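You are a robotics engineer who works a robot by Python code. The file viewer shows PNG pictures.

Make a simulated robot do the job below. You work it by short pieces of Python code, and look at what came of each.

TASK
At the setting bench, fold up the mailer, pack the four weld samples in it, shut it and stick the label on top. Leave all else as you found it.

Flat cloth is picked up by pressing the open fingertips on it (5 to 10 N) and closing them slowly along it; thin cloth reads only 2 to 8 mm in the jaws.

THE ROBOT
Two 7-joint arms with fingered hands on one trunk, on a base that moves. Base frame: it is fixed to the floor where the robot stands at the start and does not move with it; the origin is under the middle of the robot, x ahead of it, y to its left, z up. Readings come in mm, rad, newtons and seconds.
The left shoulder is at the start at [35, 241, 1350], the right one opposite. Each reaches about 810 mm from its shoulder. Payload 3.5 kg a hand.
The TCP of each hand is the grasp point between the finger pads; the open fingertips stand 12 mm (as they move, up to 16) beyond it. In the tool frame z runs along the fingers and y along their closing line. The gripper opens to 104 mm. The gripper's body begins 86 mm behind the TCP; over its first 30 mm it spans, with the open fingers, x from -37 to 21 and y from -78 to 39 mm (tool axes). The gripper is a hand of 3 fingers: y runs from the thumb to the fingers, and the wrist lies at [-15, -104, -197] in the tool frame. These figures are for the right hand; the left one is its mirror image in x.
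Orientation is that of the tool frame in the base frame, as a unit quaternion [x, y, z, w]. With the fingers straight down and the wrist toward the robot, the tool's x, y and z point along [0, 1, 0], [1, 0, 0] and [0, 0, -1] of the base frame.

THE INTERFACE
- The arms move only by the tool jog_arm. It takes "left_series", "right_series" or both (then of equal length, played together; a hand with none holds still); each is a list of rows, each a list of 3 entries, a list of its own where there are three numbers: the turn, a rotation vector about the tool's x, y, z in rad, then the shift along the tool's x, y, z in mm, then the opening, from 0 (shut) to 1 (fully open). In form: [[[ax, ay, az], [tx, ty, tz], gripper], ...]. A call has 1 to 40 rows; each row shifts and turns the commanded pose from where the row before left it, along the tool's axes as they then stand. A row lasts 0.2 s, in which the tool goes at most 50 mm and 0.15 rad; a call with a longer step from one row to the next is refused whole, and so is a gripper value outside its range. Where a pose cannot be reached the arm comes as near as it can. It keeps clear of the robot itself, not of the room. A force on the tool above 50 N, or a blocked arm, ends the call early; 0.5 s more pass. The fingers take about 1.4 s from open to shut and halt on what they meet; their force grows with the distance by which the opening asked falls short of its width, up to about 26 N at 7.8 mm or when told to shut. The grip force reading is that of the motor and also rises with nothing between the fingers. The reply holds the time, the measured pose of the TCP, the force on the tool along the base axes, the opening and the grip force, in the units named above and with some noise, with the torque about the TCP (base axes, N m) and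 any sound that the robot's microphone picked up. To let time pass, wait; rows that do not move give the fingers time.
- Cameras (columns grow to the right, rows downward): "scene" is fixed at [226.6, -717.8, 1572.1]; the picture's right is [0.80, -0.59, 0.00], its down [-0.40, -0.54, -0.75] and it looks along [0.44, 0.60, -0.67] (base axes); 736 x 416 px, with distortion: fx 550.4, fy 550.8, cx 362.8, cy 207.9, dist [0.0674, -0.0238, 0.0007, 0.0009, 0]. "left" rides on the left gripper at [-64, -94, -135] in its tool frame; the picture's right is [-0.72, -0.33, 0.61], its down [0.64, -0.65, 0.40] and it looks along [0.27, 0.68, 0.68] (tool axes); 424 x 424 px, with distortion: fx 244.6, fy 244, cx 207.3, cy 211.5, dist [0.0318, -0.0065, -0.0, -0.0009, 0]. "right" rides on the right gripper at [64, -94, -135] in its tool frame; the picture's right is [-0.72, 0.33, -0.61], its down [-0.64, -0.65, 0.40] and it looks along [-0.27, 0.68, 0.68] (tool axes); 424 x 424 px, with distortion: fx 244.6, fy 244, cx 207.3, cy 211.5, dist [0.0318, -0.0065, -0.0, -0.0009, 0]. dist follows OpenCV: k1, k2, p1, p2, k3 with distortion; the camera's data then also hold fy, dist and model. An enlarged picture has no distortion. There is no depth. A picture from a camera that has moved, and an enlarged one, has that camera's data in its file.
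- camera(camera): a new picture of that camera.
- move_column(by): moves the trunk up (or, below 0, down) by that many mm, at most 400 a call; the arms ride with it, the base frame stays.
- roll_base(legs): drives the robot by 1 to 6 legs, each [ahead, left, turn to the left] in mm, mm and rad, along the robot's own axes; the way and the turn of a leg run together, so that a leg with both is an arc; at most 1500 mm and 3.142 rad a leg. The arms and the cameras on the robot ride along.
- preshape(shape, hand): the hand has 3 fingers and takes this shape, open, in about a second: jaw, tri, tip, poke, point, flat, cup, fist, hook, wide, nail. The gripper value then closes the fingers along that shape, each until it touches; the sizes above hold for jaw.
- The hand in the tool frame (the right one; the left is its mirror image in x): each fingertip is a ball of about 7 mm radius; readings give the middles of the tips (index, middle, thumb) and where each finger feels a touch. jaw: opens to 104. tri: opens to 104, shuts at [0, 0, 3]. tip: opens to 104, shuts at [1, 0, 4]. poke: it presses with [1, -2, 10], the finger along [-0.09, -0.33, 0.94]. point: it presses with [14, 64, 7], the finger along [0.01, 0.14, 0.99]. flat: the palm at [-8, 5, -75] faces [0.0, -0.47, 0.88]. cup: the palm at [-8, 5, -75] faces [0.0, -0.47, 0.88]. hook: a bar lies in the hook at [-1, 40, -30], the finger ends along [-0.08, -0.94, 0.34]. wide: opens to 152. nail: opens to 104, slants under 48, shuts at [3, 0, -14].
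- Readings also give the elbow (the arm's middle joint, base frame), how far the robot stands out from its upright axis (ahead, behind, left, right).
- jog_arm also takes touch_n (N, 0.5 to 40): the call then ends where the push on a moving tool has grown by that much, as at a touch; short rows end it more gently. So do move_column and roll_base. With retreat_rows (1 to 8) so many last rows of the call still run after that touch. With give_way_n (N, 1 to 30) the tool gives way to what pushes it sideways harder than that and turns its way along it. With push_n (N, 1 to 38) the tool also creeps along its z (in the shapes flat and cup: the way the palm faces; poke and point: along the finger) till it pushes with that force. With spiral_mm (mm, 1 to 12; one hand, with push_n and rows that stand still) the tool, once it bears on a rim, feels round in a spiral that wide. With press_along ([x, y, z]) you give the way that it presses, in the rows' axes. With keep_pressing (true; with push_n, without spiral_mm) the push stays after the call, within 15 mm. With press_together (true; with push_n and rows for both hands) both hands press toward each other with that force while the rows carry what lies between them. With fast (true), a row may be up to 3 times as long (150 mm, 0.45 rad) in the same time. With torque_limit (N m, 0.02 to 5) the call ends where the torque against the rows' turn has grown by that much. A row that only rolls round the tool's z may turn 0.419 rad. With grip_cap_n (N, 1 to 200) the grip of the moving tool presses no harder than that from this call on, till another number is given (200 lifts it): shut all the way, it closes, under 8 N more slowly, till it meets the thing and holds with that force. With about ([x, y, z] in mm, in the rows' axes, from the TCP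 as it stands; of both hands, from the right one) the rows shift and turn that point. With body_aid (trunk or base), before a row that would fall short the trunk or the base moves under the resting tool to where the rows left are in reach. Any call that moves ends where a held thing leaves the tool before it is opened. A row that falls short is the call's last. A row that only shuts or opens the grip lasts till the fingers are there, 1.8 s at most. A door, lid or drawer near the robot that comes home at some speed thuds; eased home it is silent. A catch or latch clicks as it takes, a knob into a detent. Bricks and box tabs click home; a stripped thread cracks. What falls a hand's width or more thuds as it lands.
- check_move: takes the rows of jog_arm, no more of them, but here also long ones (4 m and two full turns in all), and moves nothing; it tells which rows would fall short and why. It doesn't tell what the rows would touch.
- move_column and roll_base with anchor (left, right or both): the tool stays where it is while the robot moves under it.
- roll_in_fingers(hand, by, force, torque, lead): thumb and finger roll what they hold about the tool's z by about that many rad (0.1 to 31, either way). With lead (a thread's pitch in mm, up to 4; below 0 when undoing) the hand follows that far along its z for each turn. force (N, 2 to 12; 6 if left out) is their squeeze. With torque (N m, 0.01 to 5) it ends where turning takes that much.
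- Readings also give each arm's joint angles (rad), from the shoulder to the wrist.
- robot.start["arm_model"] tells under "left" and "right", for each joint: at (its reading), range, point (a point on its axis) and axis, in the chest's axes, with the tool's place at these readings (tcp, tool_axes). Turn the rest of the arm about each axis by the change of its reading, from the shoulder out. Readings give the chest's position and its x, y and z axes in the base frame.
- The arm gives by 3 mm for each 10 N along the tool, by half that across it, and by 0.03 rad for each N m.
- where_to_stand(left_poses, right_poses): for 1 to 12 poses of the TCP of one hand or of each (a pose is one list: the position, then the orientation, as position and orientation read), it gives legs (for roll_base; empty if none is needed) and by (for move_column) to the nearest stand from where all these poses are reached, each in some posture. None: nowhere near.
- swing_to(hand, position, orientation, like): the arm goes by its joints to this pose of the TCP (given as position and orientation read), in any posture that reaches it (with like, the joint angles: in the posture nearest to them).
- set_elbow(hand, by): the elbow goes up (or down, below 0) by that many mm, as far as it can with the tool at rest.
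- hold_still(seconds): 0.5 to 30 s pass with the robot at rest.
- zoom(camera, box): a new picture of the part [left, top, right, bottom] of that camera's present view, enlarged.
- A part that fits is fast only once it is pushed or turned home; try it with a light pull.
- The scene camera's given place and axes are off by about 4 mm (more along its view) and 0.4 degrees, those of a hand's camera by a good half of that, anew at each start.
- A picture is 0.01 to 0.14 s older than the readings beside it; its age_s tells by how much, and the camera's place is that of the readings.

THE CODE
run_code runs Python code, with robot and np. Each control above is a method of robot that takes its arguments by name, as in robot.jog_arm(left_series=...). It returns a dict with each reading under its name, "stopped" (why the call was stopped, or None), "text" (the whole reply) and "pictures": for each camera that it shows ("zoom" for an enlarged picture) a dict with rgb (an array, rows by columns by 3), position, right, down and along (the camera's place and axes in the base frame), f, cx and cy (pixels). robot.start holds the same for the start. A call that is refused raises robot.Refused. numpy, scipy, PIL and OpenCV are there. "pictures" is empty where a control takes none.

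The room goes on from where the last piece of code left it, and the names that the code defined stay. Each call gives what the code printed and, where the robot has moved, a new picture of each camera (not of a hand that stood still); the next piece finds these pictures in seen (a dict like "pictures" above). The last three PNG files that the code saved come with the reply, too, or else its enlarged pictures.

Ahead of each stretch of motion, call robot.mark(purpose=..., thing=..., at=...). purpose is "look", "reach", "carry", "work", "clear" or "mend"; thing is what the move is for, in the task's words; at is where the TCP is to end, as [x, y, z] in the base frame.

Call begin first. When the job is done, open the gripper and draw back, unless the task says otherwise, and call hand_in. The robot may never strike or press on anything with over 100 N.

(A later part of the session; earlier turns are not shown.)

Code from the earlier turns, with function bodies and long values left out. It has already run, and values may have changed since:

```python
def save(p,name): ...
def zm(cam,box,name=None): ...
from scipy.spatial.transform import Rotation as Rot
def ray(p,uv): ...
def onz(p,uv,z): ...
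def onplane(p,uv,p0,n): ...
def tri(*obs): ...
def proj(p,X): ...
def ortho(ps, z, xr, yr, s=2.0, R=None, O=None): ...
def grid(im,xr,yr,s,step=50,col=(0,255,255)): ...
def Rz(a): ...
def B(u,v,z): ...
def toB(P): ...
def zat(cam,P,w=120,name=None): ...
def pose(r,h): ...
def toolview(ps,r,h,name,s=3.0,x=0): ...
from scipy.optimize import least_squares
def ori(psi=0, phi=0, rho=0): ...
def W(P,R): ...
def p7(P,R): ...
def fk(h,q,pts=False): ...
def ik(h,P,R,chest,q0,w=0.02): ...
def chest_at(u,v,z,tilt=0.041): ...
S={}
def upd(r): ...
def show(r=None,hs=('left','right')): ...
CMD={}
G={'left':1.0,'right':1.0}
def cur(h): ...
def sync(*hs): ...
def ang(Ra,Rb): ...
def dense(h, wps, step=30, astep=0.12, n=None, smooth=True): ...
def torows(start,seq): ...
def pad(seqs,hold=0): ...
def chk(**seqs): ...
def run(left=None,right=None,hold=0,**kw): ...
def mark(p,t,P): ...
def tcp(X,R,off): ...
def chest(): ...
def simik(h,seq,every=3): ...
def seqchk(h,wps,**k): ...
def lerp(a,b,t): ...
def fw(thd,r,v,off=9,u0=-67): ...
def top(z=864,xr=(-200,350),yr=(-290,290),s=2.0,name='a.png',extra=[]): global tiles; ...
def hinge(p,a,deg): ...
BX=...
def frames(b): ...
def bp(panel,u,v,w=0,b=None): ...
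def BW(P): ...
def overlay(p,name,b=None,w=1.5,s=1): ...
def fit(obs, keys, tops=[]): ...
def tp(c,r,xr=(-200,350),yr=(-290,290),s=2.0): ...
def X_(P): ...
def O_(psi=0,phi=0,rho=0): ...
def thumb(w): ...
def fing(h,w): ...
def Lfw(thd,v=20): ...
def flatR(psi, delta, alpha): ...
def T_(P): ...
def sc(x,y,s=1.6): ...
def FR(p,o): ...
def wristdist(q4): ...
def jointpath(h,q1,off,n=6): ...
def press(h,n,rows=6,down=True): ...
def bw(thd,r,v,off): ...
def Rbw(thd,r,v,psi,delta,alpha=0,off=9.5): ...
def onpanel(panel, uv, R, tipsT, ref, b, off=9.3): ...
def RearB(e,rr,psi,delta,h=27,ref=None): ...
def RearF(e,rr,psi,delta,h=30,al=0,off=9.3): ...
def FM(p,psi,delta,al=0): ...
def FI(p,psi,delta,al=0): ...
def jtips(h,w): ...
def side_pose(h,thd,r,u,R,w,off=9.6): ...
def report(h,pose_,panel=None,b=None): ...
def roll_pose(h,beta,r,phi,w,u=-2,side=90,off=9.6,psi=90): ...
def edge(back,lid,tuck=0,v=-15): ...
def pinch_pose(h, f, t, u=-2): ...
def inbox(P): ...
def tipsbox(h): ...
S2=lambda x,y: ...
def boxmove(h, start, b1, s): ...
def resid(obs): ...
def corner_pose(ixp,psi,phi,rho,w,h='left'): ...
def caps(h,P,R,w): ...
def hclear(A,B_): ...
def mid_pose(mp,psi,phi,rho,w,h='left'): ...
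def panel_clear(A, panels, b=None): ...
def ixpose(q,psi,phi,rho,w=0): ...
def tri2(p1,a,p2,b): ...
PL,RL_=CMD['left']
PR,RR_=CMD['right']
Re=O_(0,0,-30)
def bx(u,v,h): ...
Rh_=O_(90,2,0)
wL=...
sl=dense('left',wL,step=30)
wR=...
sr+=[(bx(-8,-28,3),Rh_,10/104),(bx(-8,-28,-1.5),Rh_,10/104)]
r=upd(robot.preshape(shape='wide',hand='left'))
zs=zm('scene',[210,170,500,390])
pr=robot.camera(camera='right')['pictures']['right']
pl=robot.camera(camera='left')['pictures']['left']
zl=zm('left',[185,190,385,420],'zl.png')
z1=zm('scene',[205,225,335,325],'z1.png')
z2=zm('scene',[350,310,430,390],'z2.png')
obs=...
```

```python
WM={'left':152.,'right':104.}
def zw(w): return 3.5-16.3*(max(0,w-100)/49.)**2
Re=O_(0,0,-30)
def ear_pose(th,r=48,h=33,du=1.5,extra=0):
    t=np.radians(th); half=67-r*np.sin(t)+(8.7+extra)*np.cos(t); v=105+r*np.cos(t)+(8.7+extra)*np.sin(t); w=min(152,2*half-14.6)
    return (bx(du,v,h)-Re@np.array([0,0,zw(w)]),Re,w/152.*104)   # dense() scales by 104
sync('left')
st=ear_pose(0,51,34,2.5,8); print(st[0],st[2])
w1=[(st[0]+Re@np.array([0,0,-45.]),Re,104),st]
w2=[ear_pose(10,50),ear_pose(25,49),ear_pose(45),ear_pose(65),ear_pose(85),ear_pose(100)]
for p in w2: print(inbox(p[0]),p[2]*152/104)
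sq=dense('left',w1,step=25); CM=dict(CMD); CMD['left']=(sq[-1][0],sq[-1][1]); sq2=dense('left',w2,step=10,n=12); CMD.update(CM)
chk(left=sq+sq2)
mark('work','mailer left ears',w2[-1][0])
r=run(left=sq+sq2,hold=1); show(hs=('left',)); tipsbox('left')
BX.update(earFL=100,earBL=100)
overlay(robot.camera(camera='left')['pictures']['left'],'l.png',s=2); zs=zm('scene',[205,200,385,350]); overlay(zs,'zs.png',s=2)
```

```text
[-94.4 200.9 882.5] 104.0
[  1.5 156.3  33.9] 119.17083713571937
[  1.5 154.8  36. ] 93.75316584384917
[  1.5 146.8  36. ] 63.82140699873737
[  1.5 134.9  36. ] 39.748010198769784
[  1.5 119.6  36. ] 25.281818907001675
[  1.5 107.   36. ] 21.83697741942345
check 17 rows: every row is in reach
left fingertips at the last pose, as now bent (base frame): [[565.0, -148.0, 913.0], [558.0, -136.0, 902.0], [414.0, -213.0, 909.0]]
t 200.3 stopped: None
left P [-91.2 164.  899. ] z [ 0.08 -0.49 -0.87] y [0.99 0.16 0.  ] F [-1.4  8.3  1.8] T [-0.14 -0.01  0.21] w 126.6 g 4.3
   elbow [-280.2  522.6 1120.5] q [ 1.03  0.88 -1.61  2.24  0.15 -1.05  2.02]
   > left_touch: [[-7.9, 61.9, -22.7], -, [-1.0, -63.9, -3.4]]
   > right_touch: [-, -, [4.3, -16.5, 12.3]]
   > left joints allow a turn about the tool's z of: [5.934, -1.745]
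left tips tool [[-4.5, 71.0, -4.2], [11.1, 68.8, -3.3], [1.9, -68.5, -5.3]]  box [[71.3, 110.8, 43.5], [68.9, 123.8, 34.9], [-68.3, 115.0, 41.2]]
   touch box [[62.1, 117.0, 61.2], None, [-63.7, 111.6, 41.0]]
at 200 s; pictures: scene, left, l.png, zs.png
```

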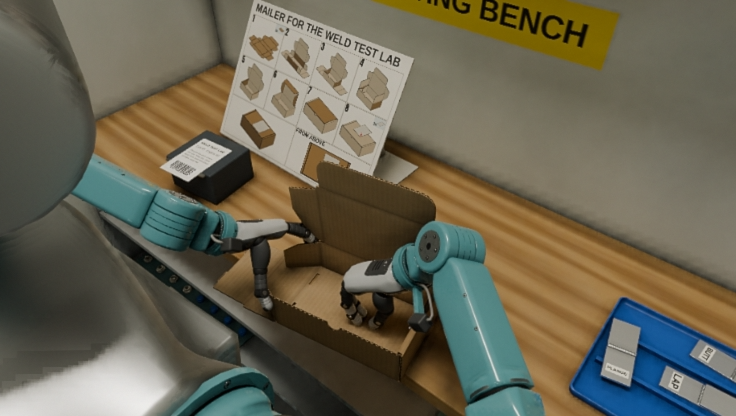

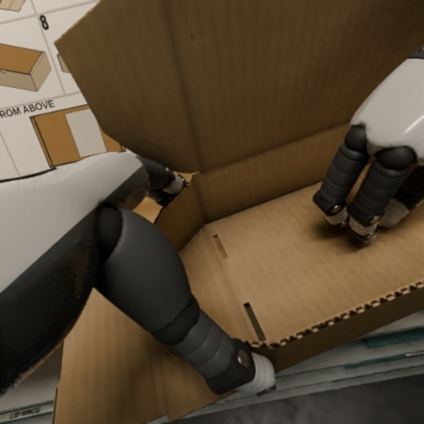

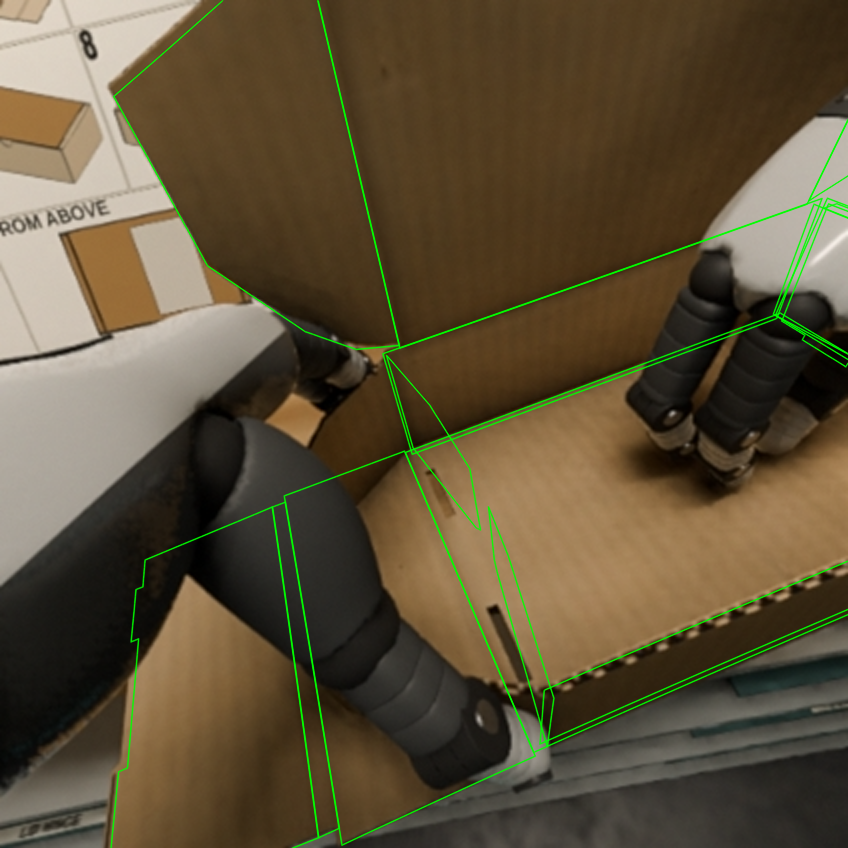

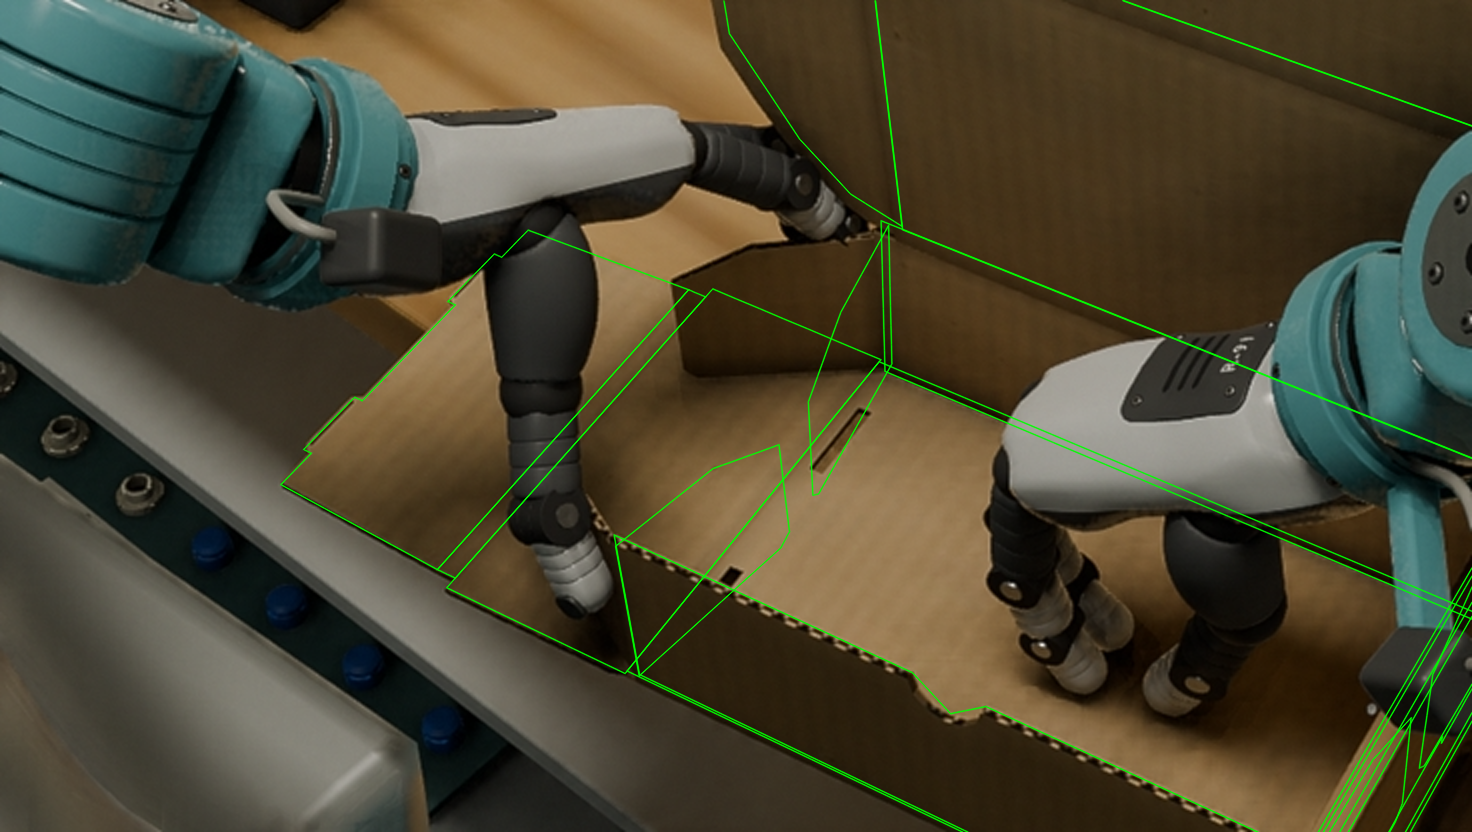

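```python
p=ear_pose(55); print(inbox(p[0]))
sq=dense('left',[(p[0],Re,30/152*104)],n=3); sq=[(a,b,30/152) for a,b,c in sq]
mark('mend','mailer left ears',p[0])
r=run(left=sq,hold=4); show(hs=('left',)); tipsbox('left')
```

```text
[  1.5 141.4  36. ]
t 202.9 stopped: None
left P [-97.1 192.6 899.5] z [ 0.08 -0.49 -0.87] y [0.99 0.15 0.  ] F [ 0.6  1.4 -0.2] T [-0.02  0.01  0.  ] w 79.1 g 17.0
   elbow [-302.1  545.4 1135.9] q [ 1.01  0.99 -1.61  2.27  0.14 -0.96  1.99]
   > left_mean force: [-0.31, 0.78, 0.65]
   > left_touch: [[-9.4, 31.1, 8.2], -, [-4.4, -25.6, 7.8]]
   > right_mean force: [0.08, -5.16, 27.62]
   > right_touch: [[7.7, 3.6, 7.3], [-5.7, 5.8, 8.8], [5.1, -7.8, 8.9]]
   > left joints allow a turn about the tool's z of: [5.934, -1.745]
left tips tool [[-5.3, 33.5, 6.1], [11.2, 41.8, 4.1], [0.5, -30.1, 5.7]]  box [[32.1, 133.2, 35.5], [40.4, 148.6, 29.0], [-31.5, 138.3, 32.9]]
   touch box [[29.8, 128.6, 35.7], None, [-27.0, 133.0, 33.5]]
at 203 s; pictures: scene, right, left
```

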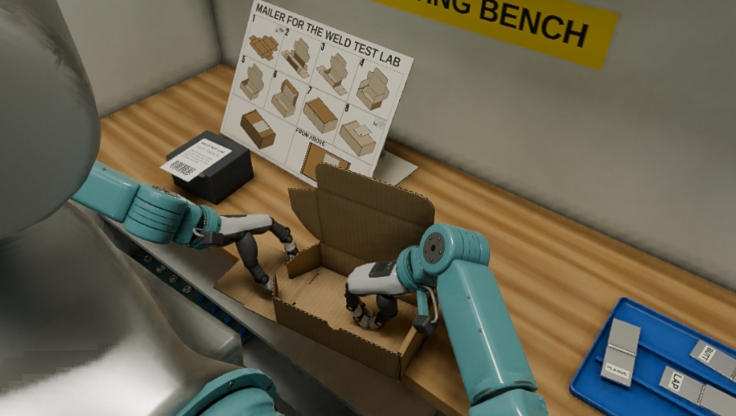

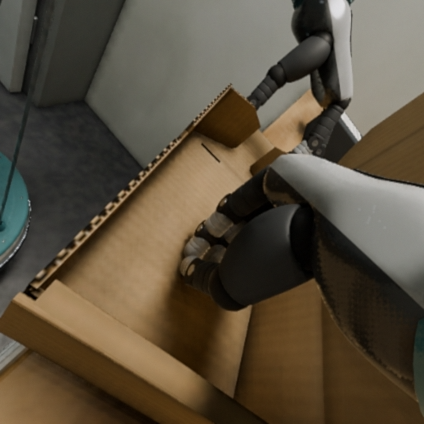

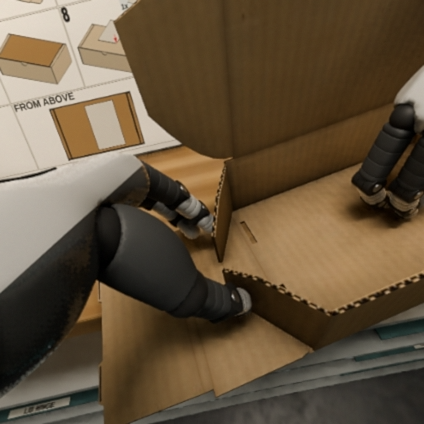

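```python
G['left']=30/152
w2=[(ear_pose(t)[0],Re,24/152*104) for t in (65,80,95)]
sq=dense('left',w2,n=8); sq=[(a,b,24/152) for a,b,c in sq]
mark('work','mailer left ears',w2[-1][0])
r=run(left=sq,hold=1); show(); tipsbox('left'); tipsbox('right')
```

```text
t 205.4 stopped: None
left P [-91.  164.4 897.6] z [ 0.08 -0.49 -0.87] y [0.99 0.15 0.  ] F [0.3 1.3 0.8] T [-0.02  0.03  0.  ] w 25.1 g 2.8
   elbow [-281.2  524.  1120.1] q [ 1.    0.89 -1.59  2.24  0.15 -1.03  1.99]
right P [-71.8  29.3 873.6] z [ 0.    0.04 -1.  ] y [-0.16  0.99  0.04] F [-0.5 -5.4 28.4] T [-0.28  0.13  0.02] w 9.5 g 0.3
   elbow [-241.2 -271.6 1038.3] q [ 0.78  0.4  -0.89  1.58  1.3  -1.31 -0.93]
   > left_touch: [[-10.0, 18.3, 12.2], -, [-3.5, -20.7, 11.0]]
   > right_touch: [[9.1, 8.0, 11.0], [-6.3, 7.1, 10.6], [5.0, -10.2, 10.5]]
   > left joints allow a turn about the tool's z of: [5.934, -1.745]
left tips tool [[-6.3, 18.0, 2.7], [10.9, 19.2, 2.8], [0.8, -18.2, 2.2]]  box [[18.4, 105.2, 37.0], [19.6, 120.1, 28.4], [-17.8, 111.5, 33.9]]
   touch box [[18.8, 97.3, 30.6], None, [-20.3, 103.4, 28.4]]
right tips tool [[5.7, 9.4, 3.1], [-11.1, 9.3, 3.3], [2.3, -7.3, 1.1]]  box [[-6.5, -15.1, 9.4], [10.3, -14.9, 9.3], [-2.8, -31.8, 10.8]]
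   touch box [[-9.8, -16.3, 1.4], [5.6, -16.9, 1.9], [-5.4, -34.4, 1.3]]
at 206 s; pictures: scene, left
```

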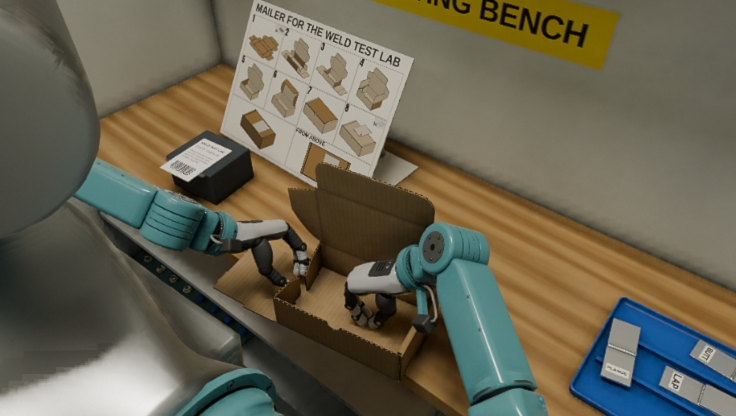

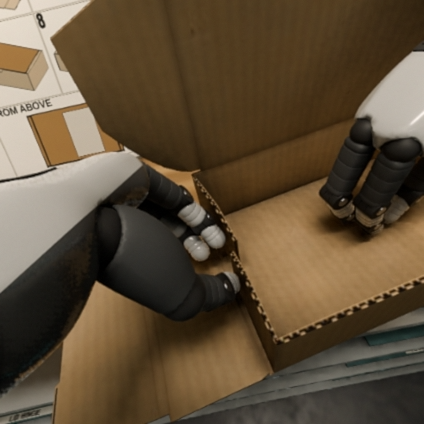

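```python
w2=[ear_pose(t,du=0.5) for t in (110,125,138,148)]
sq=dense('left',w2,n=7)
mark('work','mailer left ears',w2[-1][0])
r=run(left=sq,hold=1); show(hs=('left',)); tipsbox('left')
zl=zm('left',[130,150,330,400],'zl.png'); z1=zm('scene',[255,225,385,335],'z1.png'); zr=zm('right',[170,60,300,190],'zr.png')
```

```text
t 207.6 stopped: None
left P [-87.3 124.  898.2] z [ 0.08 -0.49 -0.87] y [0.99 0.16 0.  ] F [-0.8  1.9  1.3] T [ 0.   -0.02  0.08] w 53.4 g 14.3
   elbow [-255.3  488.1 1104.7] q [ 1.02  0.74 -1.59  2.19  0.15 -1.13  2.01]
   > left_touch: [-, [8.7, 61.7, -32.4], [-3.6, -49.3, -15.0]]
   > right_touch: [[9.4, 8.8, 11.7], [-5.4, 6.7, 10.9], [5.1, -10.0, 9.9]]
   > left joints allow a turn about the tool's z of: [5.934, -1.745]
left tips tool [[-6.3, 35.0, 4.2], [10.8, 32.0, 3.6], [-1.1, -33.9, 2.9]]  box [[33.2, 64.1, 36.4], [30.1, 79.2, 28.3], [-35.8, 68.8, 34.8]]
   touch box [None, [59.6, 95.6, 60.6], [-51.2, 75.5, 51.5]]
at 208 s; pictures: scene, left, zl.png, z1.png, zr.png
```

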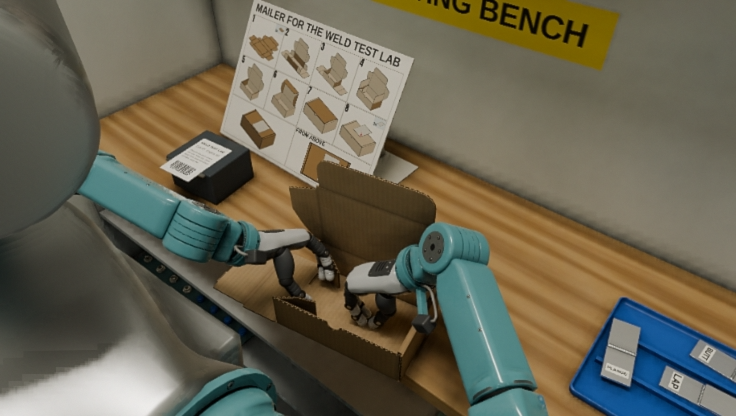

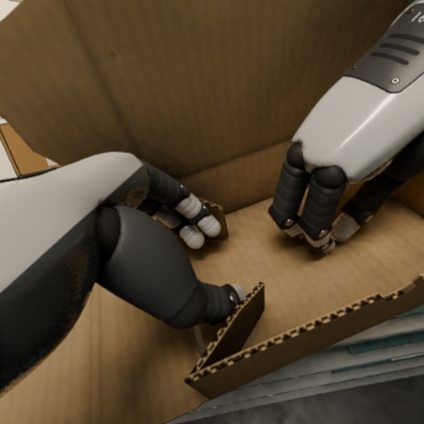

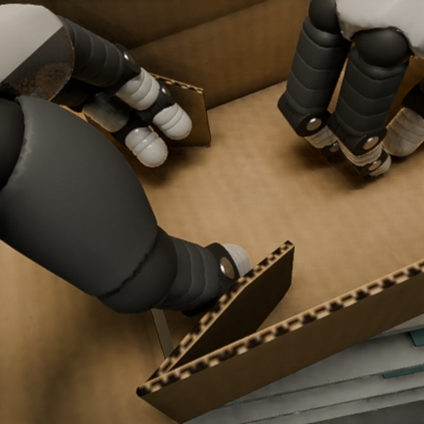

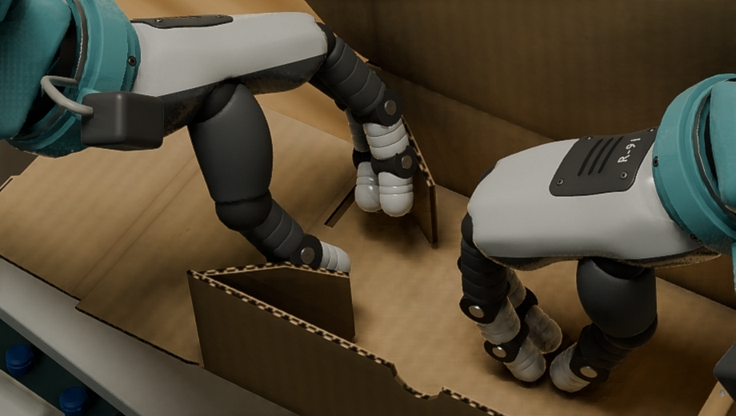

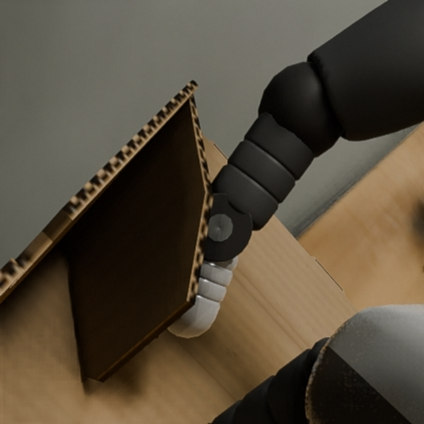

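```python
BX.update(earFL=150,earBL=150)
obs=[(zl,(291,243),'earFL',(-112,167,0)),(zl,(203,90),'earBL',(112,167,0)),(zl,(211,146),'earBL',(73,167,0)),(z1,(349,274),'earFL',(-112,167,0)),(z1,(355,338),'earFL',(-73,167,0)),(z1,(433,183),'earBL',(112,167,0)),(z1,(436,247),'earBL',(73,167,0)),(z1,(189,273),'front',(-129.5,105,0)),(zl,(139,391),'front',(-129.5,105,0)),(z1,(392,366),'front',(-129.5,11,0)),(z1,(77,307),'sideL',(-68,171,0))]
fit(obs,['u','v','earFL','earBL','front']); resid(obs)
```

```text
{'u': -74.4, 'v': 52.3, 'earFL': 146.2, 'earBL': 146.5, 'front': 87.7} rms 2.5 max 5.96
earFL (-112, 167, 0) [-20.7 -14.3]
earBL (112, 167, 0) [-5.   8.7]
earBL (73, 167, 0) [-1.7  6.1]
earFL (-112, 167, 0) [ 0.7 15.8]
earFL (-73, 167, 0) [2.1 8.8]
earBL (112, 167, 0) [ 5.9 -9. ]
earBL (73, 167, 0) [ 2.9 -9.4]
front (-129.5, 105, 0) [-0.6  2.9]
front (-129.5, 105, 0) [11.8  6.2]
front (-129.5, 11, 0) [0.4 4.4]
sideL (-68, 171, 0) [2.3 1.3]
at 208 s; pictures: none, as the robot has not moved
```

```python
for n,a,b in [('front tip top',(349,274),(291,243)),('rear tip top',(433,183),(203,90)),('rear tip bot',(436,247),(211,146)),('front root top',(189,273),(139,391))]:
    P,e=tri2(z1,a,zl,b); print(n,inbox(P),round(e,1))
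for n,a,b in [('front tip top',(349,274),(189,304)),('front tip bot',(355,338),(98,378)),('front root top',(189,273),(194,83))]:
    P,e=tri2(z1,a,zr,b); print(n,inbox(P),round(e,1))
```

```text
front tip top [-42.7  51.4  61.2] 9.4
rear tip top [28.1 50.9 54.6] 6.1
rear tip bot [30.5 51.6 10.5] 6.6
front root top [-66.1 107.9  58.9] 0.6
front tip top [-28.4  58.5  42.9] 5.2
front tip bot [-30.4  56.2   6.5] 2.9
front root top [-66.9 106.7  61.2] 0.8
at 208 s; pictures: none, as the robot has not moved
```

```python
zl=zm('left',[130,150,330,400],'zl.png'); z1=zm('scene',[255,225,385,335],'z1.png'); zr=zm('right',[170,60,300,190],'zr.png')
```

```text
at 209 s; pictures: zl.png, z1.png, zr.png
```

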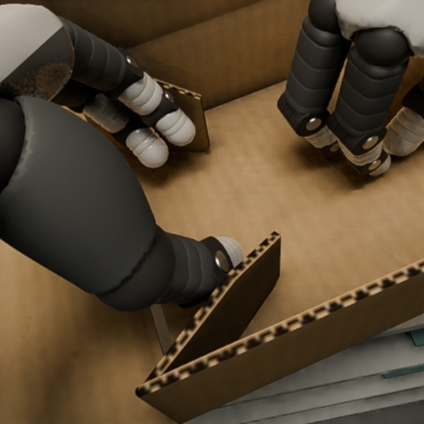

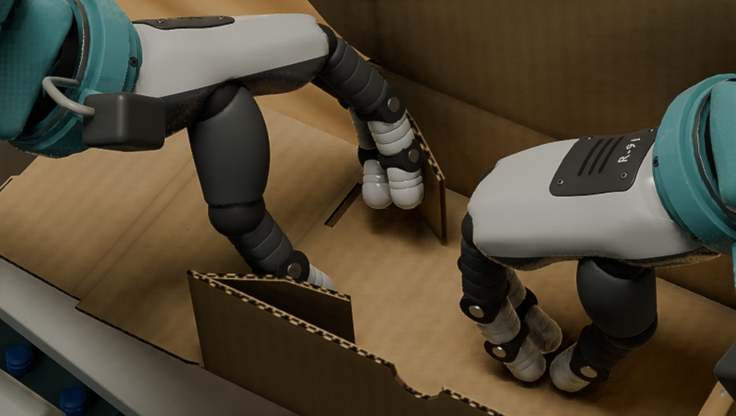

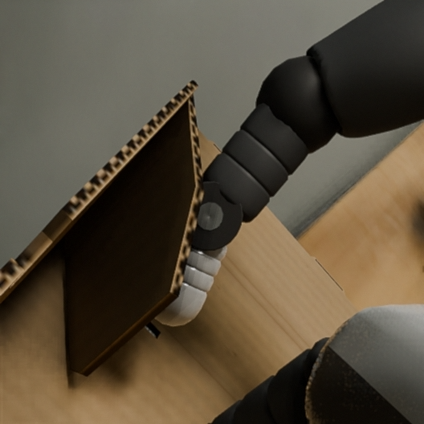

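```python
r=upd(robot.hold_still(seconds=1.0)); show(hs=('left',)); tipsbox('left'); print(G['left']*152)
zl=zm('left',[130,150,330,400],'zl.png'); z1=zm('scene',[255,225,385,335],'z1.png'); zr=zm('right',[170,60,300,190],'zr.png')
```

```text
t 209.8 stopped: None
left P [-87.2 123.9 897.9] z [ 0.07 -0.49 -0.87] y [ 0.99  0.15 -0.  ] F [-0.9  0.4 -0.1] T [ 0.01 -0.02  0.03] w 49.8 g 0.6
   elbow [-255.3  488.1 1104.7] q [ 1.02  0.74 -1.59  2.19  0.15 -1.13  2.01]
   > left_mean force: [-0.39, 0.3, -0.03]
   > left_touch: [[-10.6, 46.9, -9.1], [8.4, 62.6, -31.5], [-2.6, -48.3, -15.9]]
   > right_mean force: [1.27, -4.77, 28.58]
   > right_touch: [[9.6, 9.3, 10.9], [-6.1, 6.7, 10.9], [4.9, -9.9, 10.0]]
left tips tool [[-4.7, 32.4, 3.6], [11.6, 32.7, 4.2], [0.2, -33.1, 3.3]]  box [[30.4, 67.0, 35.7], [30.7, 80.8, 27.0], [-35.1, 71.1, 33.6]]
   touch box [[45.0, 68.3, 49.6], [60.6, 96.0, 59.5], [-50.3, 78.2, 51.7]]
53.771713760490506
at 210 s; pictures: scene, left, zl.png, z1.png, zr.png
```

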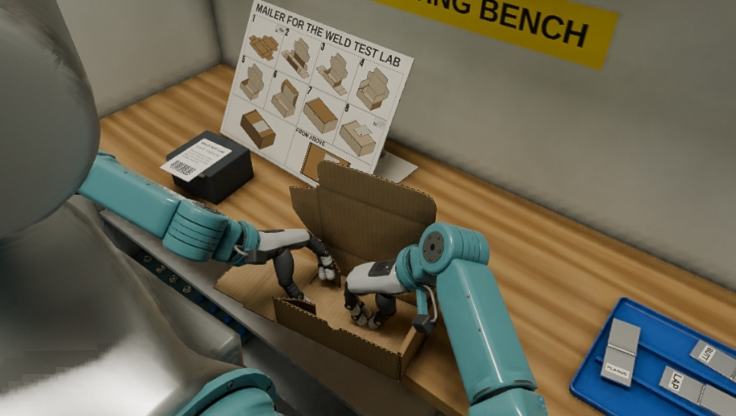

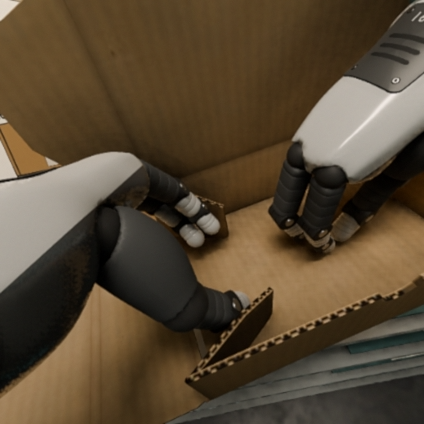

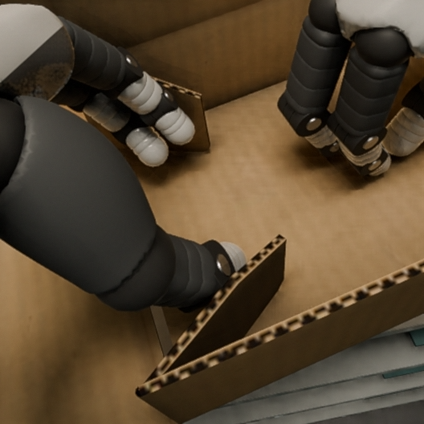

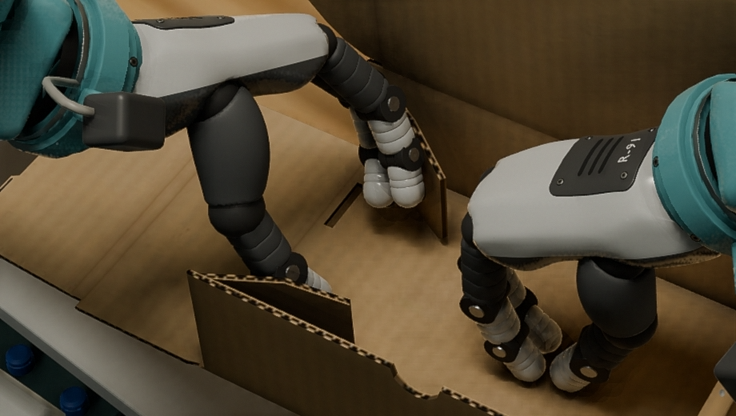

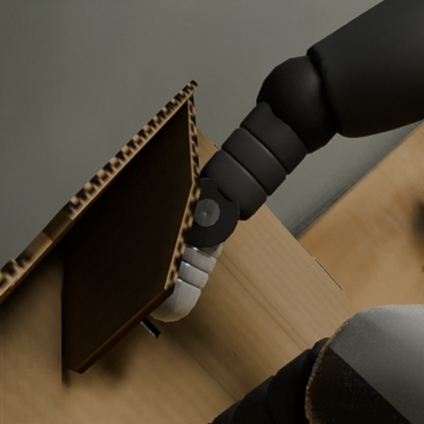

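```python
for keys,obs in [(['earFL','earBL'],[(zl,(282,237),'earFL',(-112,167,0)),(zl,(201,94),'earBL',(112,167,0)),(zl,(209,150),'earBL',(73,167,0))]),(['earFL','earBL'],[(z1,(348,301),'earFL',(-112,167,0)),(z1,(442,180),'earBL',(112,167,0)),(z1,(445,243),'earBL',(73,167,0))]),(['earFL'],[(zr,(168,291),'earFL',(-112,167,0)),(zr,(76,371),'earFL',(-73,167,0))])]:
    fit(obs,keys)
```

```text
{'earFL': 150.8, 'earBL': 148.4} rms 0.54 max 0.95
{'earFL': 151.3, 'earBL': 147.5} rms 1.41 max 2.91
{'earFL': 151.4} rms 1.07 max 1.66
at 210 s; pictures: none, as the robot has not moved
```

```python
PL,RL_=CMD['left']; dv=Rz(np.radians(BX['yaw']))@np.array([0,1.,0]); du_=Rz(np.radians(BX['yaw']))@np.array([1.,0,0])
Pn=PL-13*dv+[0,0,-5]+0.5*du_
mark('work','mailer left ears',Pn)
r=run(left=[(PL+(Pn-PL)*k/3,RL_,G['left']) for k in (1,2,3)],hold=1); show(hs=('left',)); tipsbox('left')
zl=zm('left',[130,150,330,400],'zl.png'); z1=zm('scene',[255,225,385,335],'z1.png')
```

```text
t 210.7 stopped: None
left P [-85.4 110.8 891.8] z [ 0.07 -0.49 -0.87] y [ 0.99  0.15 -0.  ] F [-1.5  1.7  0.3] T [0.02 0.   0.08] w 50.8 g 0.5
   elbow [-254.5  478.6 1094.1] q [ 1.    0.69 -1.59  2.16  0.14 -1.14  2.02]
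   > left_touch: [-, [8.5, 62.7, -33.9], [-1.9, -49.1, -16.4]]
   > right_touch: [[8.6, 9.2, 10.7], [-6.6, 7.1, 11.7], [4.3, -9.7, 9.8]]
   > left joints allow a turn about the tool's z of: [6.109, -1.745]
left tips tool [[-6.5, 33.0, 4.2], [11.6, 32.7, 4.2], [0.9, -33.8, 3.3]]  box [[30.9, 51.9, 30.0], [30.5, 67.5, 20.9], [-36.0, 58.5, 27.2]]
   touch box [None, [60.5, 84.0, 55.4], [-51.3, 65.8, 45.6]]
at 211 s; pictures: scene, left, zl.png, z1.png
```

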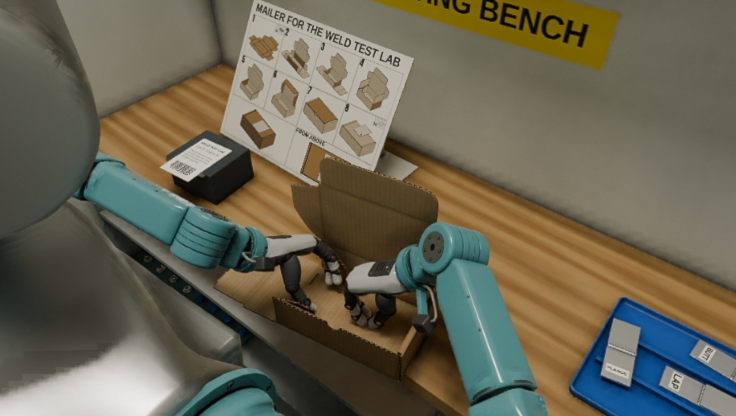

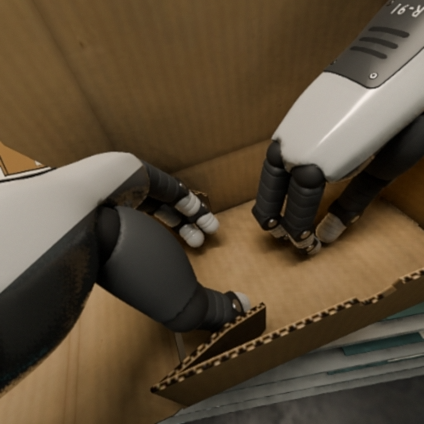

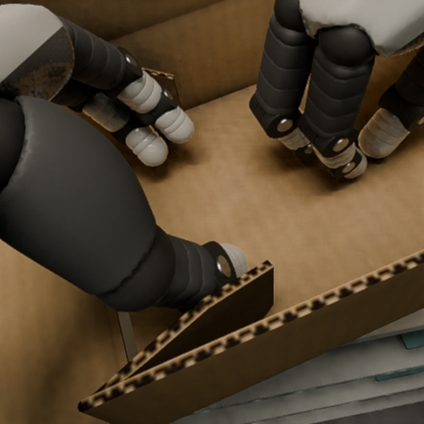

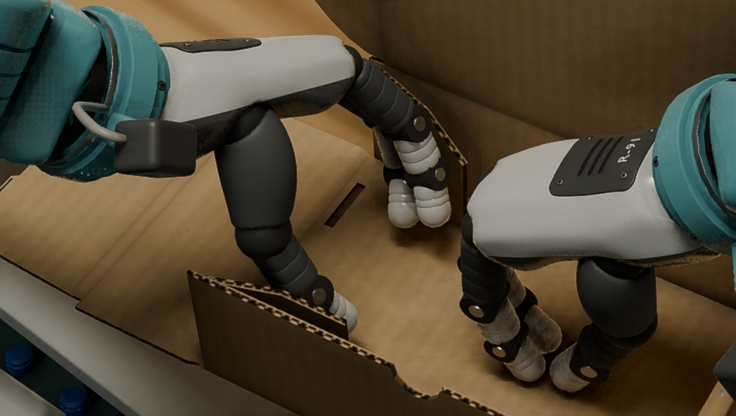

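```python
fit([(zl,(269,264),'earFL',(-112,167,0)),(zl,(172,75),'earBL',(112,167,0))],['earFL','earBL'])
fit([(z1,(344,322),'earFL',(-112,167,0)),(z1,(465,164),'earBL',(112,167,0))],['earFL','earBL'])
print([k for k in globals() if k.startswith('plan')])
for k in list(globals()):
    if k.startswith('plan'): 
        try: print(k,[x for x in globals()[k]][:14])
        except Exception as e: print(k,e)
```

```text
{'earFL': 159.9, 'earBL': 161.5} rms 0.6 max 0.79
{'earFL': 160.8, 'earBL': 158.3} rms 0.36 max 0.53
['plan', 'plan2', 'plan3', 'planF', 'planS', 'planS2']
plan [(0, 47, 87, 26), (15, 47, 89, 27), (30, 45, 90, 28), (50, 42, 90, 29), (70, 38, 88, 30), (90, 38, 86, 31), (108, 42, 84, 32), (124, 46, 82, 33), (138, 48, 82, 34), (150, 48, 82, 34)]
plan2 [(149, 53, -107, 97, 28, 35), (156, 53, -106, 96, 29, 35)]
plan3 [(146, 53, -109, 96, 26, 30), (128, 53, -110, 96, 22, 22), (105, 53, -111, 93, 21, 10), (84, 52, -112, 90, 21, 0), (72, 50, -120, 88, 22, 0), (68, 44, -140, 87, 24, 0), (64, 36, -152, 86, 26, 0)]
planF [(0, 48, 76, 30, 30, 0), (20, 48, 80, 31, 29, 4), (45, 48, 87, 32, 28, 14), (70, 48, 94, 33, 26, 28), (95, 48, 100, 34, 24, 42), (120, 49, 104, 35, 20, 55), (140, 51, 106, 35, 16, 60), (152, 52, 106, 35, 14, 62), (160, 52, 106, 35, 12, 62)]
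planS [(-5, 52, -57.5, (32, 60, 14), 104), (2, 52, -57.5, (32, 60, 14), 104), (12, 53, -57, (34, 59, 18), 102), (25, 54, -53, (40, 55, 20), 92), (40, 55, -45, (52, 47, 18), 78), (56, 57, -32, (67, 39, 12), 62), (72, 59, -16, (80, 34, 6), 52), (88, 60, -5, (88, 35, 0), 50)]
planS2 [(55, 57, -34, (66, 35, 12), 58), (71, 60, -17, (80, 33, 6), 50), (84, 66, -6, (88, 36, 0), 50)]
at 211 s; pictures: none, as the robot has not moved
```

```python
sync('left'); PL,RL_=CMD['left']
def g152(w): return w/152.*104
def wide(p): return (p[0],p[1],g152(p[2]))
BX.update(earFL=90,earBL=90)
planL=[(-6,52,-55,(32,60,14),104),(2,52,-55,(32,60,14),104),(12,53,-55,(34,59,18),102),(25,54,-52,(40,55,20),92),(40,55,-45,(52,47,18),78),(55,58,-33,(66,39,12),62),(70,72,-18,(80,40,6),54),(82,98,-8,(88,50,0),52)]
PS=[side_pose('left',t,r_,u,O_(-a[0],a[1],-a[2]),w) for t,r_,u,a,w in planL]
RLs=[roll_pose('left',be,r_,ph,w,u=-4) for be,r_,ph,w in [(8,42,54,52),(28,42,49,52),(48,42,42,52),(68,42,32,47)]]
PPs=[pinch_pose('left',f,t,u=-4) for f,t in [((60,77),(117,52)),((59,62),(116,48)),((62,50),(115.5,44)),((65,43),(115.3,40)),((73,33),(115.3,32)),((84,22),(115.5,22)),((91,10),(115.5,10))]]
CR=caps('right',*cur('right'),10)
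for (t,*_),p in zip(planL,PS):
    b=dict(BX); b.update(sideL=t); A=caps('left',*p); low=A[(A[:,0]>-104+ (A[:,1]-169)*0.035-A[:,3])]
    print(t,p[0],panel_clear(A,['sideL','inL'],b),panel_clear(A,['front','wingL','lid'],b),'bench',None if not len(low) else round(float((low[:,2]-low[:,3]).min()-860),1))
for p in RLs+PPs:
    A=caps('left',*p); print(p[0],round(p[2]),'R',round(hclear(A,CR),1),panel_clear(A,['wingL','lid','front']))
p0=PS[0]; pre=(p0[0]+Rz(np.radians(BX['yaw']))@np.array([-38,8,-2.]),p0[1],104)
wret=[(bx(0,80,33),Re,g152(36)),(bx(0,112,36),Re,g152(24)),(bx(-8,140,42),Re,g152(24)),(bx(-70,175,62),O_(-12,20,-22),g152(60)),(bx(-125,185,25),O_(-26,48,-16),g152(100)),wide(pre)]
print(inbox(pre[0]))
s=seqchk('left',wret+[wide(p) for p in PS+RLs+PPs],step=35,astep=0.14)
sq=dense('left',wret,step=25)
print([panel_clear(caps('left',P,R,min(104,g*152)),['sideL','inL','front','wingL','topL']) for P,R,g in sq])
simik('left',s,3)
```

```text
-6 [-188.2  201.1  798.5] (-7.6, 'sideL') (41.8, 'front') bench None
2 [-188.4  202.8  804.8] (-8.0, 'sideL') (42.1, 'front') bench None
12 [-190.2  203.8  815.1] (-9.0, 'sideL') (44.0, 'front') bench None
25 [-187.2  209.4  833.5] (-7.2, 'sideL') (45.5, 'front') bench None
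40 [-175.5  218.1  857.2] (-10.5, 'inL') (44.4, 'front') bench None
55 [-152.4  220.8  881.7] (-10.5, 'inL') (43.6, 'front') bench None
70 [-126.6  216.3  906.9] (-5.3, 'inL') (48.0, 'front') bench 57.4
82 [-108.6  204.4  934.3] (0.8, 'inL') (53.7, 'wingL') bench 79.3
[-100.6  183.7  949.5] 52 R 90.9 (47.7, 'wingL')
[-98.4 169.1 949.8] 52 R 74.0 (42.4, 'wingL')
[-96.5 156.5 945.7] 52 R 57.7 (41.3, 'wingL')
[-94.9 145.6 940. ] 47 R 44.8 (41.2, 'wingL')
[-94.  139.9 929. ] 48 R 34.2 (32.0, 'wingL')
[-93.8 138.4 919.6] 44 R 25.5 (24.3, 'wingL')
[-93.9 139.3 911.7] 39 R 21.8 (21.9, 'wingL')
[-94.1 140.5 906.2] 36 R 20.5 (21.3, 'wingL')
[-94.7 144.3 897.2] 28 R 21.9 (20.6, 'wingL')
[-95.5 149.8 886.7] 17 R 25.6 (20.5, 'wingL')
[-96.  153.3 874.7] 10 R 29.0 (22.2, 'wingL')
[-128.4  172.   -64.9]
31 left hand would fall short: row 5, 19, 20, 21, 22, 23 (row 5: joint 4 at its end (1 is at the shoulder); short by 13.0 mm and 0.052 rad; another posture of the arm reaches the last pose; with body_aid the robot looks for a place from which the rows are in reach)
[(14.0, 'wingL'), (15.7, 'wingL'), (22.6, 'sideL'), (31.2, 'sideL'), (39.1, 'sideL'), (48.6, 'sideL'), (58.0, 'sideL'), (58.7, 'front'), (57.8, 'inL'), (54.7, 'inL'), (45.5, 'inL'), (29.2, 'inL'), (13.3, 'sideL'), (20.3, 'sideL')]
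0 [-86.6 135.7 894.8] [ 1.01  0.79 -1.6   2.2   0.15 -1.09  2.  ] elb [-265.5  499.6 1107.5] wr [-206.5  230.5 1058.1] 0.0 0.0
3 [-137.2  207.7  916.3] [ 0.9   1.09 -1.65  2.46 -0.18 -1.08  2.01] elb [-334.2  559.5 1134.9] wr [-279.6  293.9 1065.7] 0.0 0.0
6 [-206.4  216.2  911.9] [ 0.9   1.03 -2.23  2.45 -1.08 -1.42  2.22] elb [-336.8  552.2 1117.5] wr [-391.2  302.1 1004.1] 0.0 0.0
9 [-226.5  211.4  839.2] [ 0.67  0.79 -2.26  1.9  -1.49 -1.63  2.45] elb [-340.5  503.7 1049.6] wr [-425.5  309.7  866.7] 0.0 0.0
12 [-189.3  203.3  809.9] [ 0.67  0.68 -2.23  1.63 -1.51 -1.63  2.63] elb [-327.4  477.2 1032.9] wr [-385.4  310.8  815.5] 0.0 0.0
15 [-179.1  216.6  851.6] [ 1.07  0.95 -2.42  1.9  -1.62 -1.18  2.82] elb [-303.8  538.7 1124.5] wr [-325.2  380.3  894.7] 0.0 0.0
18 [-151.8  220.8  882.3] [ 1.49  1.04 -2.54  2.   -1.81 -0.71  2.97] elb [-290.   556.8 1197.3] wr [-242.3  404.3  967.5] 3.8 2.4
21 [-115.   210.5  923.6] [ 1.59  0.96 -2.54  1.94 -2.02 -0.77  2.97] elb [-266.3  543.5 1212.6] wr [-196.3  397.   984.6] 18.5 11.3
24 [-96.5 156.2 945.5] [ 1.73  0.8  -2.54  1.97 -1.89 -0.63  2.97] elb [-226.3  510.8 1241.8] wr [-157.8  346.2 1026. ] 15.3 9.7
27 [-93.8 138.6 922.7] [ 1.9   0.6  -2.54  2.   -1.63 -0.21  2.97] elb [-193.4  465.2 1287.9] wr [-126.2  291.6 1078.8] 6.9 4.7
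30 [-96.  153.3 874.7] [ 1.7   0.63 -2.27  1.85 -1.31  0.25  2.58] elb [-192.   467.1 1240.1] wr [ -98.2  269.  1066.1] 0.0 0.0
at 211 s; pictures: scene
```

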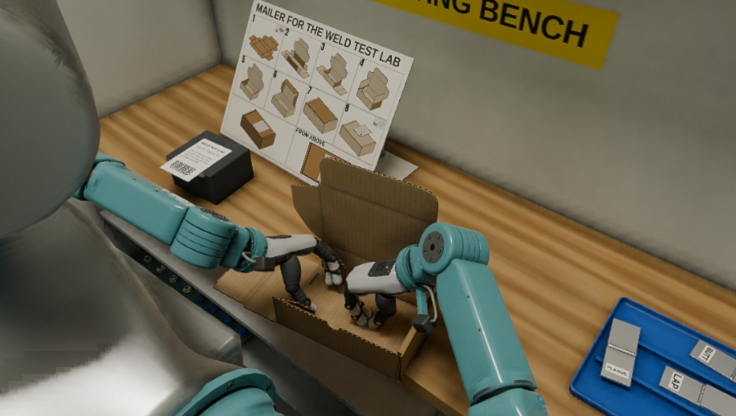

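```python
AM=robot.start['arm_model']
def ikc(h,P,R,C,q0,qpref,wp=0.01):
    Pc=(np.array(P)-C[0])@C[1]; Rc=C[1].T@R; rg=np.array(AM[h]['range'])
    def f(q):
        p,r_=fk(h,q); m=np.minimum(q-rg[:,0],rg[:,1]-q)
        return np.r_[(p-Pc)/100,Rot.from_matrix(r_@Rc.T).as_rotvec()*2,0.01*(q-q0),wp*(q-qpref),0.05*np.maximum(0,0.35-m)]
    s=least_squares(f,np.clip(q0,rg[:,0]+.04,rg[:,1]-.04),bounds=(rg[:,0]+.03,rg[:,1]-.03)); p,r_=fk(h,s.x)
    return s.x,np.linalg.norm(p-Pc),np.degrees(np.linalg.norm(Rot.from_matrix(r_@Rc.T).as_rotvec()))
C=chest(); q=np.array(S['r']['left_joint angles'])
qp=np.array([0.6,0.6,-1.2,1.8,0,-0.8,1.0])
for P,R,w in wret+PS+RLs+PPs[::2]:
    q,e,a=ikc('left',*W(P,R),C,q,qp); o=fk('left',q,True)[2]
    print(P,np.array2string(q,precision=2),'elb',toB(C[0]+C[1]@o[3]),round(e,1),round(a,1))
```

```text
[-86.3 131.4 894.4] [ 0.72  0.74 -1.27  2.19  0.16 -1.13  1.76] elb [-301.4  489.4 1060.5] 0.0 0.0
[-91.1 163.1 897.4] [ 0.57  0.82 -1.09  2.24  0.2  -1.08  1.64] elb [-335.6  508.5 1057.3] 0.0 0.0
[-103.1  189.6  903.4] [ 0.47  0.91 -1.    2.3   0.23 -1.04  1.6 ] elb [-360.   528.5 1067.4] 0.0 0.0
[-169.7  215.   923.4] [ 0.3   1.11 -1.23  2.48 -0.55 -1.01  1.85] elb [-408.8  561.1 1096.4] 13.2 2.2
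[-225.5  216.7  886.4] [ 0.17  1.05 -1.58  2.19 -1.57 -1.19  2.28] elb [-436.9  550.6 1076.2] 0.0 0.0
[-226.9  203.3  796.5] [ 0.3   0.75 -1.81  1.58 -1.78 -1.46  2.61] elb [-406.1  488.  1013.8] 0.0 0.0
[-188.2  201.1  798.5] [ 0.42  0.73 -1.85  1.57 -1.7  -1.43  2.63] elb [-379.8  484.8 1017.3] 0.0 0.0
[-188.4  202.8  804.8] [ 0.44  0.75 -1.88  1.6  -1.68 -1.44  2.61] elb [-376.2  488.7 1021.5] 0.0 0.0
[-190.2  203.8  815.1] [ 0.47  0.79 -1.9   1.67 -1.68 -1.41  2.68] elb [-372.5  500.  1032.4] 0.0 0.0
[-187.2  209.4  833.5] [ 0.59  0.92 -1.96  1.8  -1.7  -1.25  2.75] elb [-362.  528. 1066.] 0.0 0.0
[-175.5  218.1  857.2] [ 0.96  1.07 -2.18  1.93 -1.76 -0.94  2.88] elb [-335.1  557.7 1130.2] 0.0 0.0
[-152.4  220.8  881.7] [ 1.48  1.04 -2.54  2.   -1.8  -0.71  2.97] elb [-290.2  556.9 1196.7] 3.5 2.2
[-126.6  216.3  906.9] [ 1.6   1.   -2.54  2.   -1.93 -0.62  2.97] elb [-276.   551.  1216.3] 14.4 8.8
[-108.6  204.4  934.3] [ 1.58  0.92 -2.54  1.89 -2.06 -0.87  2.97] elb [-258.1  536.9 1210.7] 20.0 12.3
[-100.6  183.7  949.5] [ 1.59  0.85 -2.54  1.87 -2.03 -0.94  2.97] elb [-242.2  523.2 1211.1] 20.8 12.9
[-98.4 169.1 949.8] [ 1.66  0.83 -2.54  1.93 -1.97 -0.8   2.97] elb [-235.4  518.7 1224.9] 18.3 11.4
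[-96.5 156.5 945.7] [ 1.73  0.8  -2.54  1.97 -1.89 -0.64  2.97] elb [-226.5  511.1 1241.3] 15.3 9.7
[-94.9 145.6 940. ] [ 1.82  0.73 -2.54  2.01 -1.78 -0.43  2.97] elb [-213.7  496.4 1264.4] 11.5 7.5
[-94.  139.9 929. ] [ 1.86  0.66 -2.54  2.   -1.7  -0.32  2.97] elb [-201.8  479.8 1275.8] 8.8 5.9
[-93.9 139.3 911.7] [ 1.79  0.64 -2.29  1.91 -1.03  0.19  2.36] elb [-194.5  470.6 1263. ] 0.0 0.0
[-94.7 144.3 897.2] [ 1.89  0.5  -2.47  1.89 -0.68  0.11  2.11] elb [-177.2  435.8 1291. ] 0.0 0.0
[-96.  153.3 874.7] [ 1.84  0.5  -2.49  1.85 -0.48  0.09  1.87] elb [-176.4  438.  1275. ] 0.0 0.0
at 211 s; pictures: none, as the robot has not moved
```

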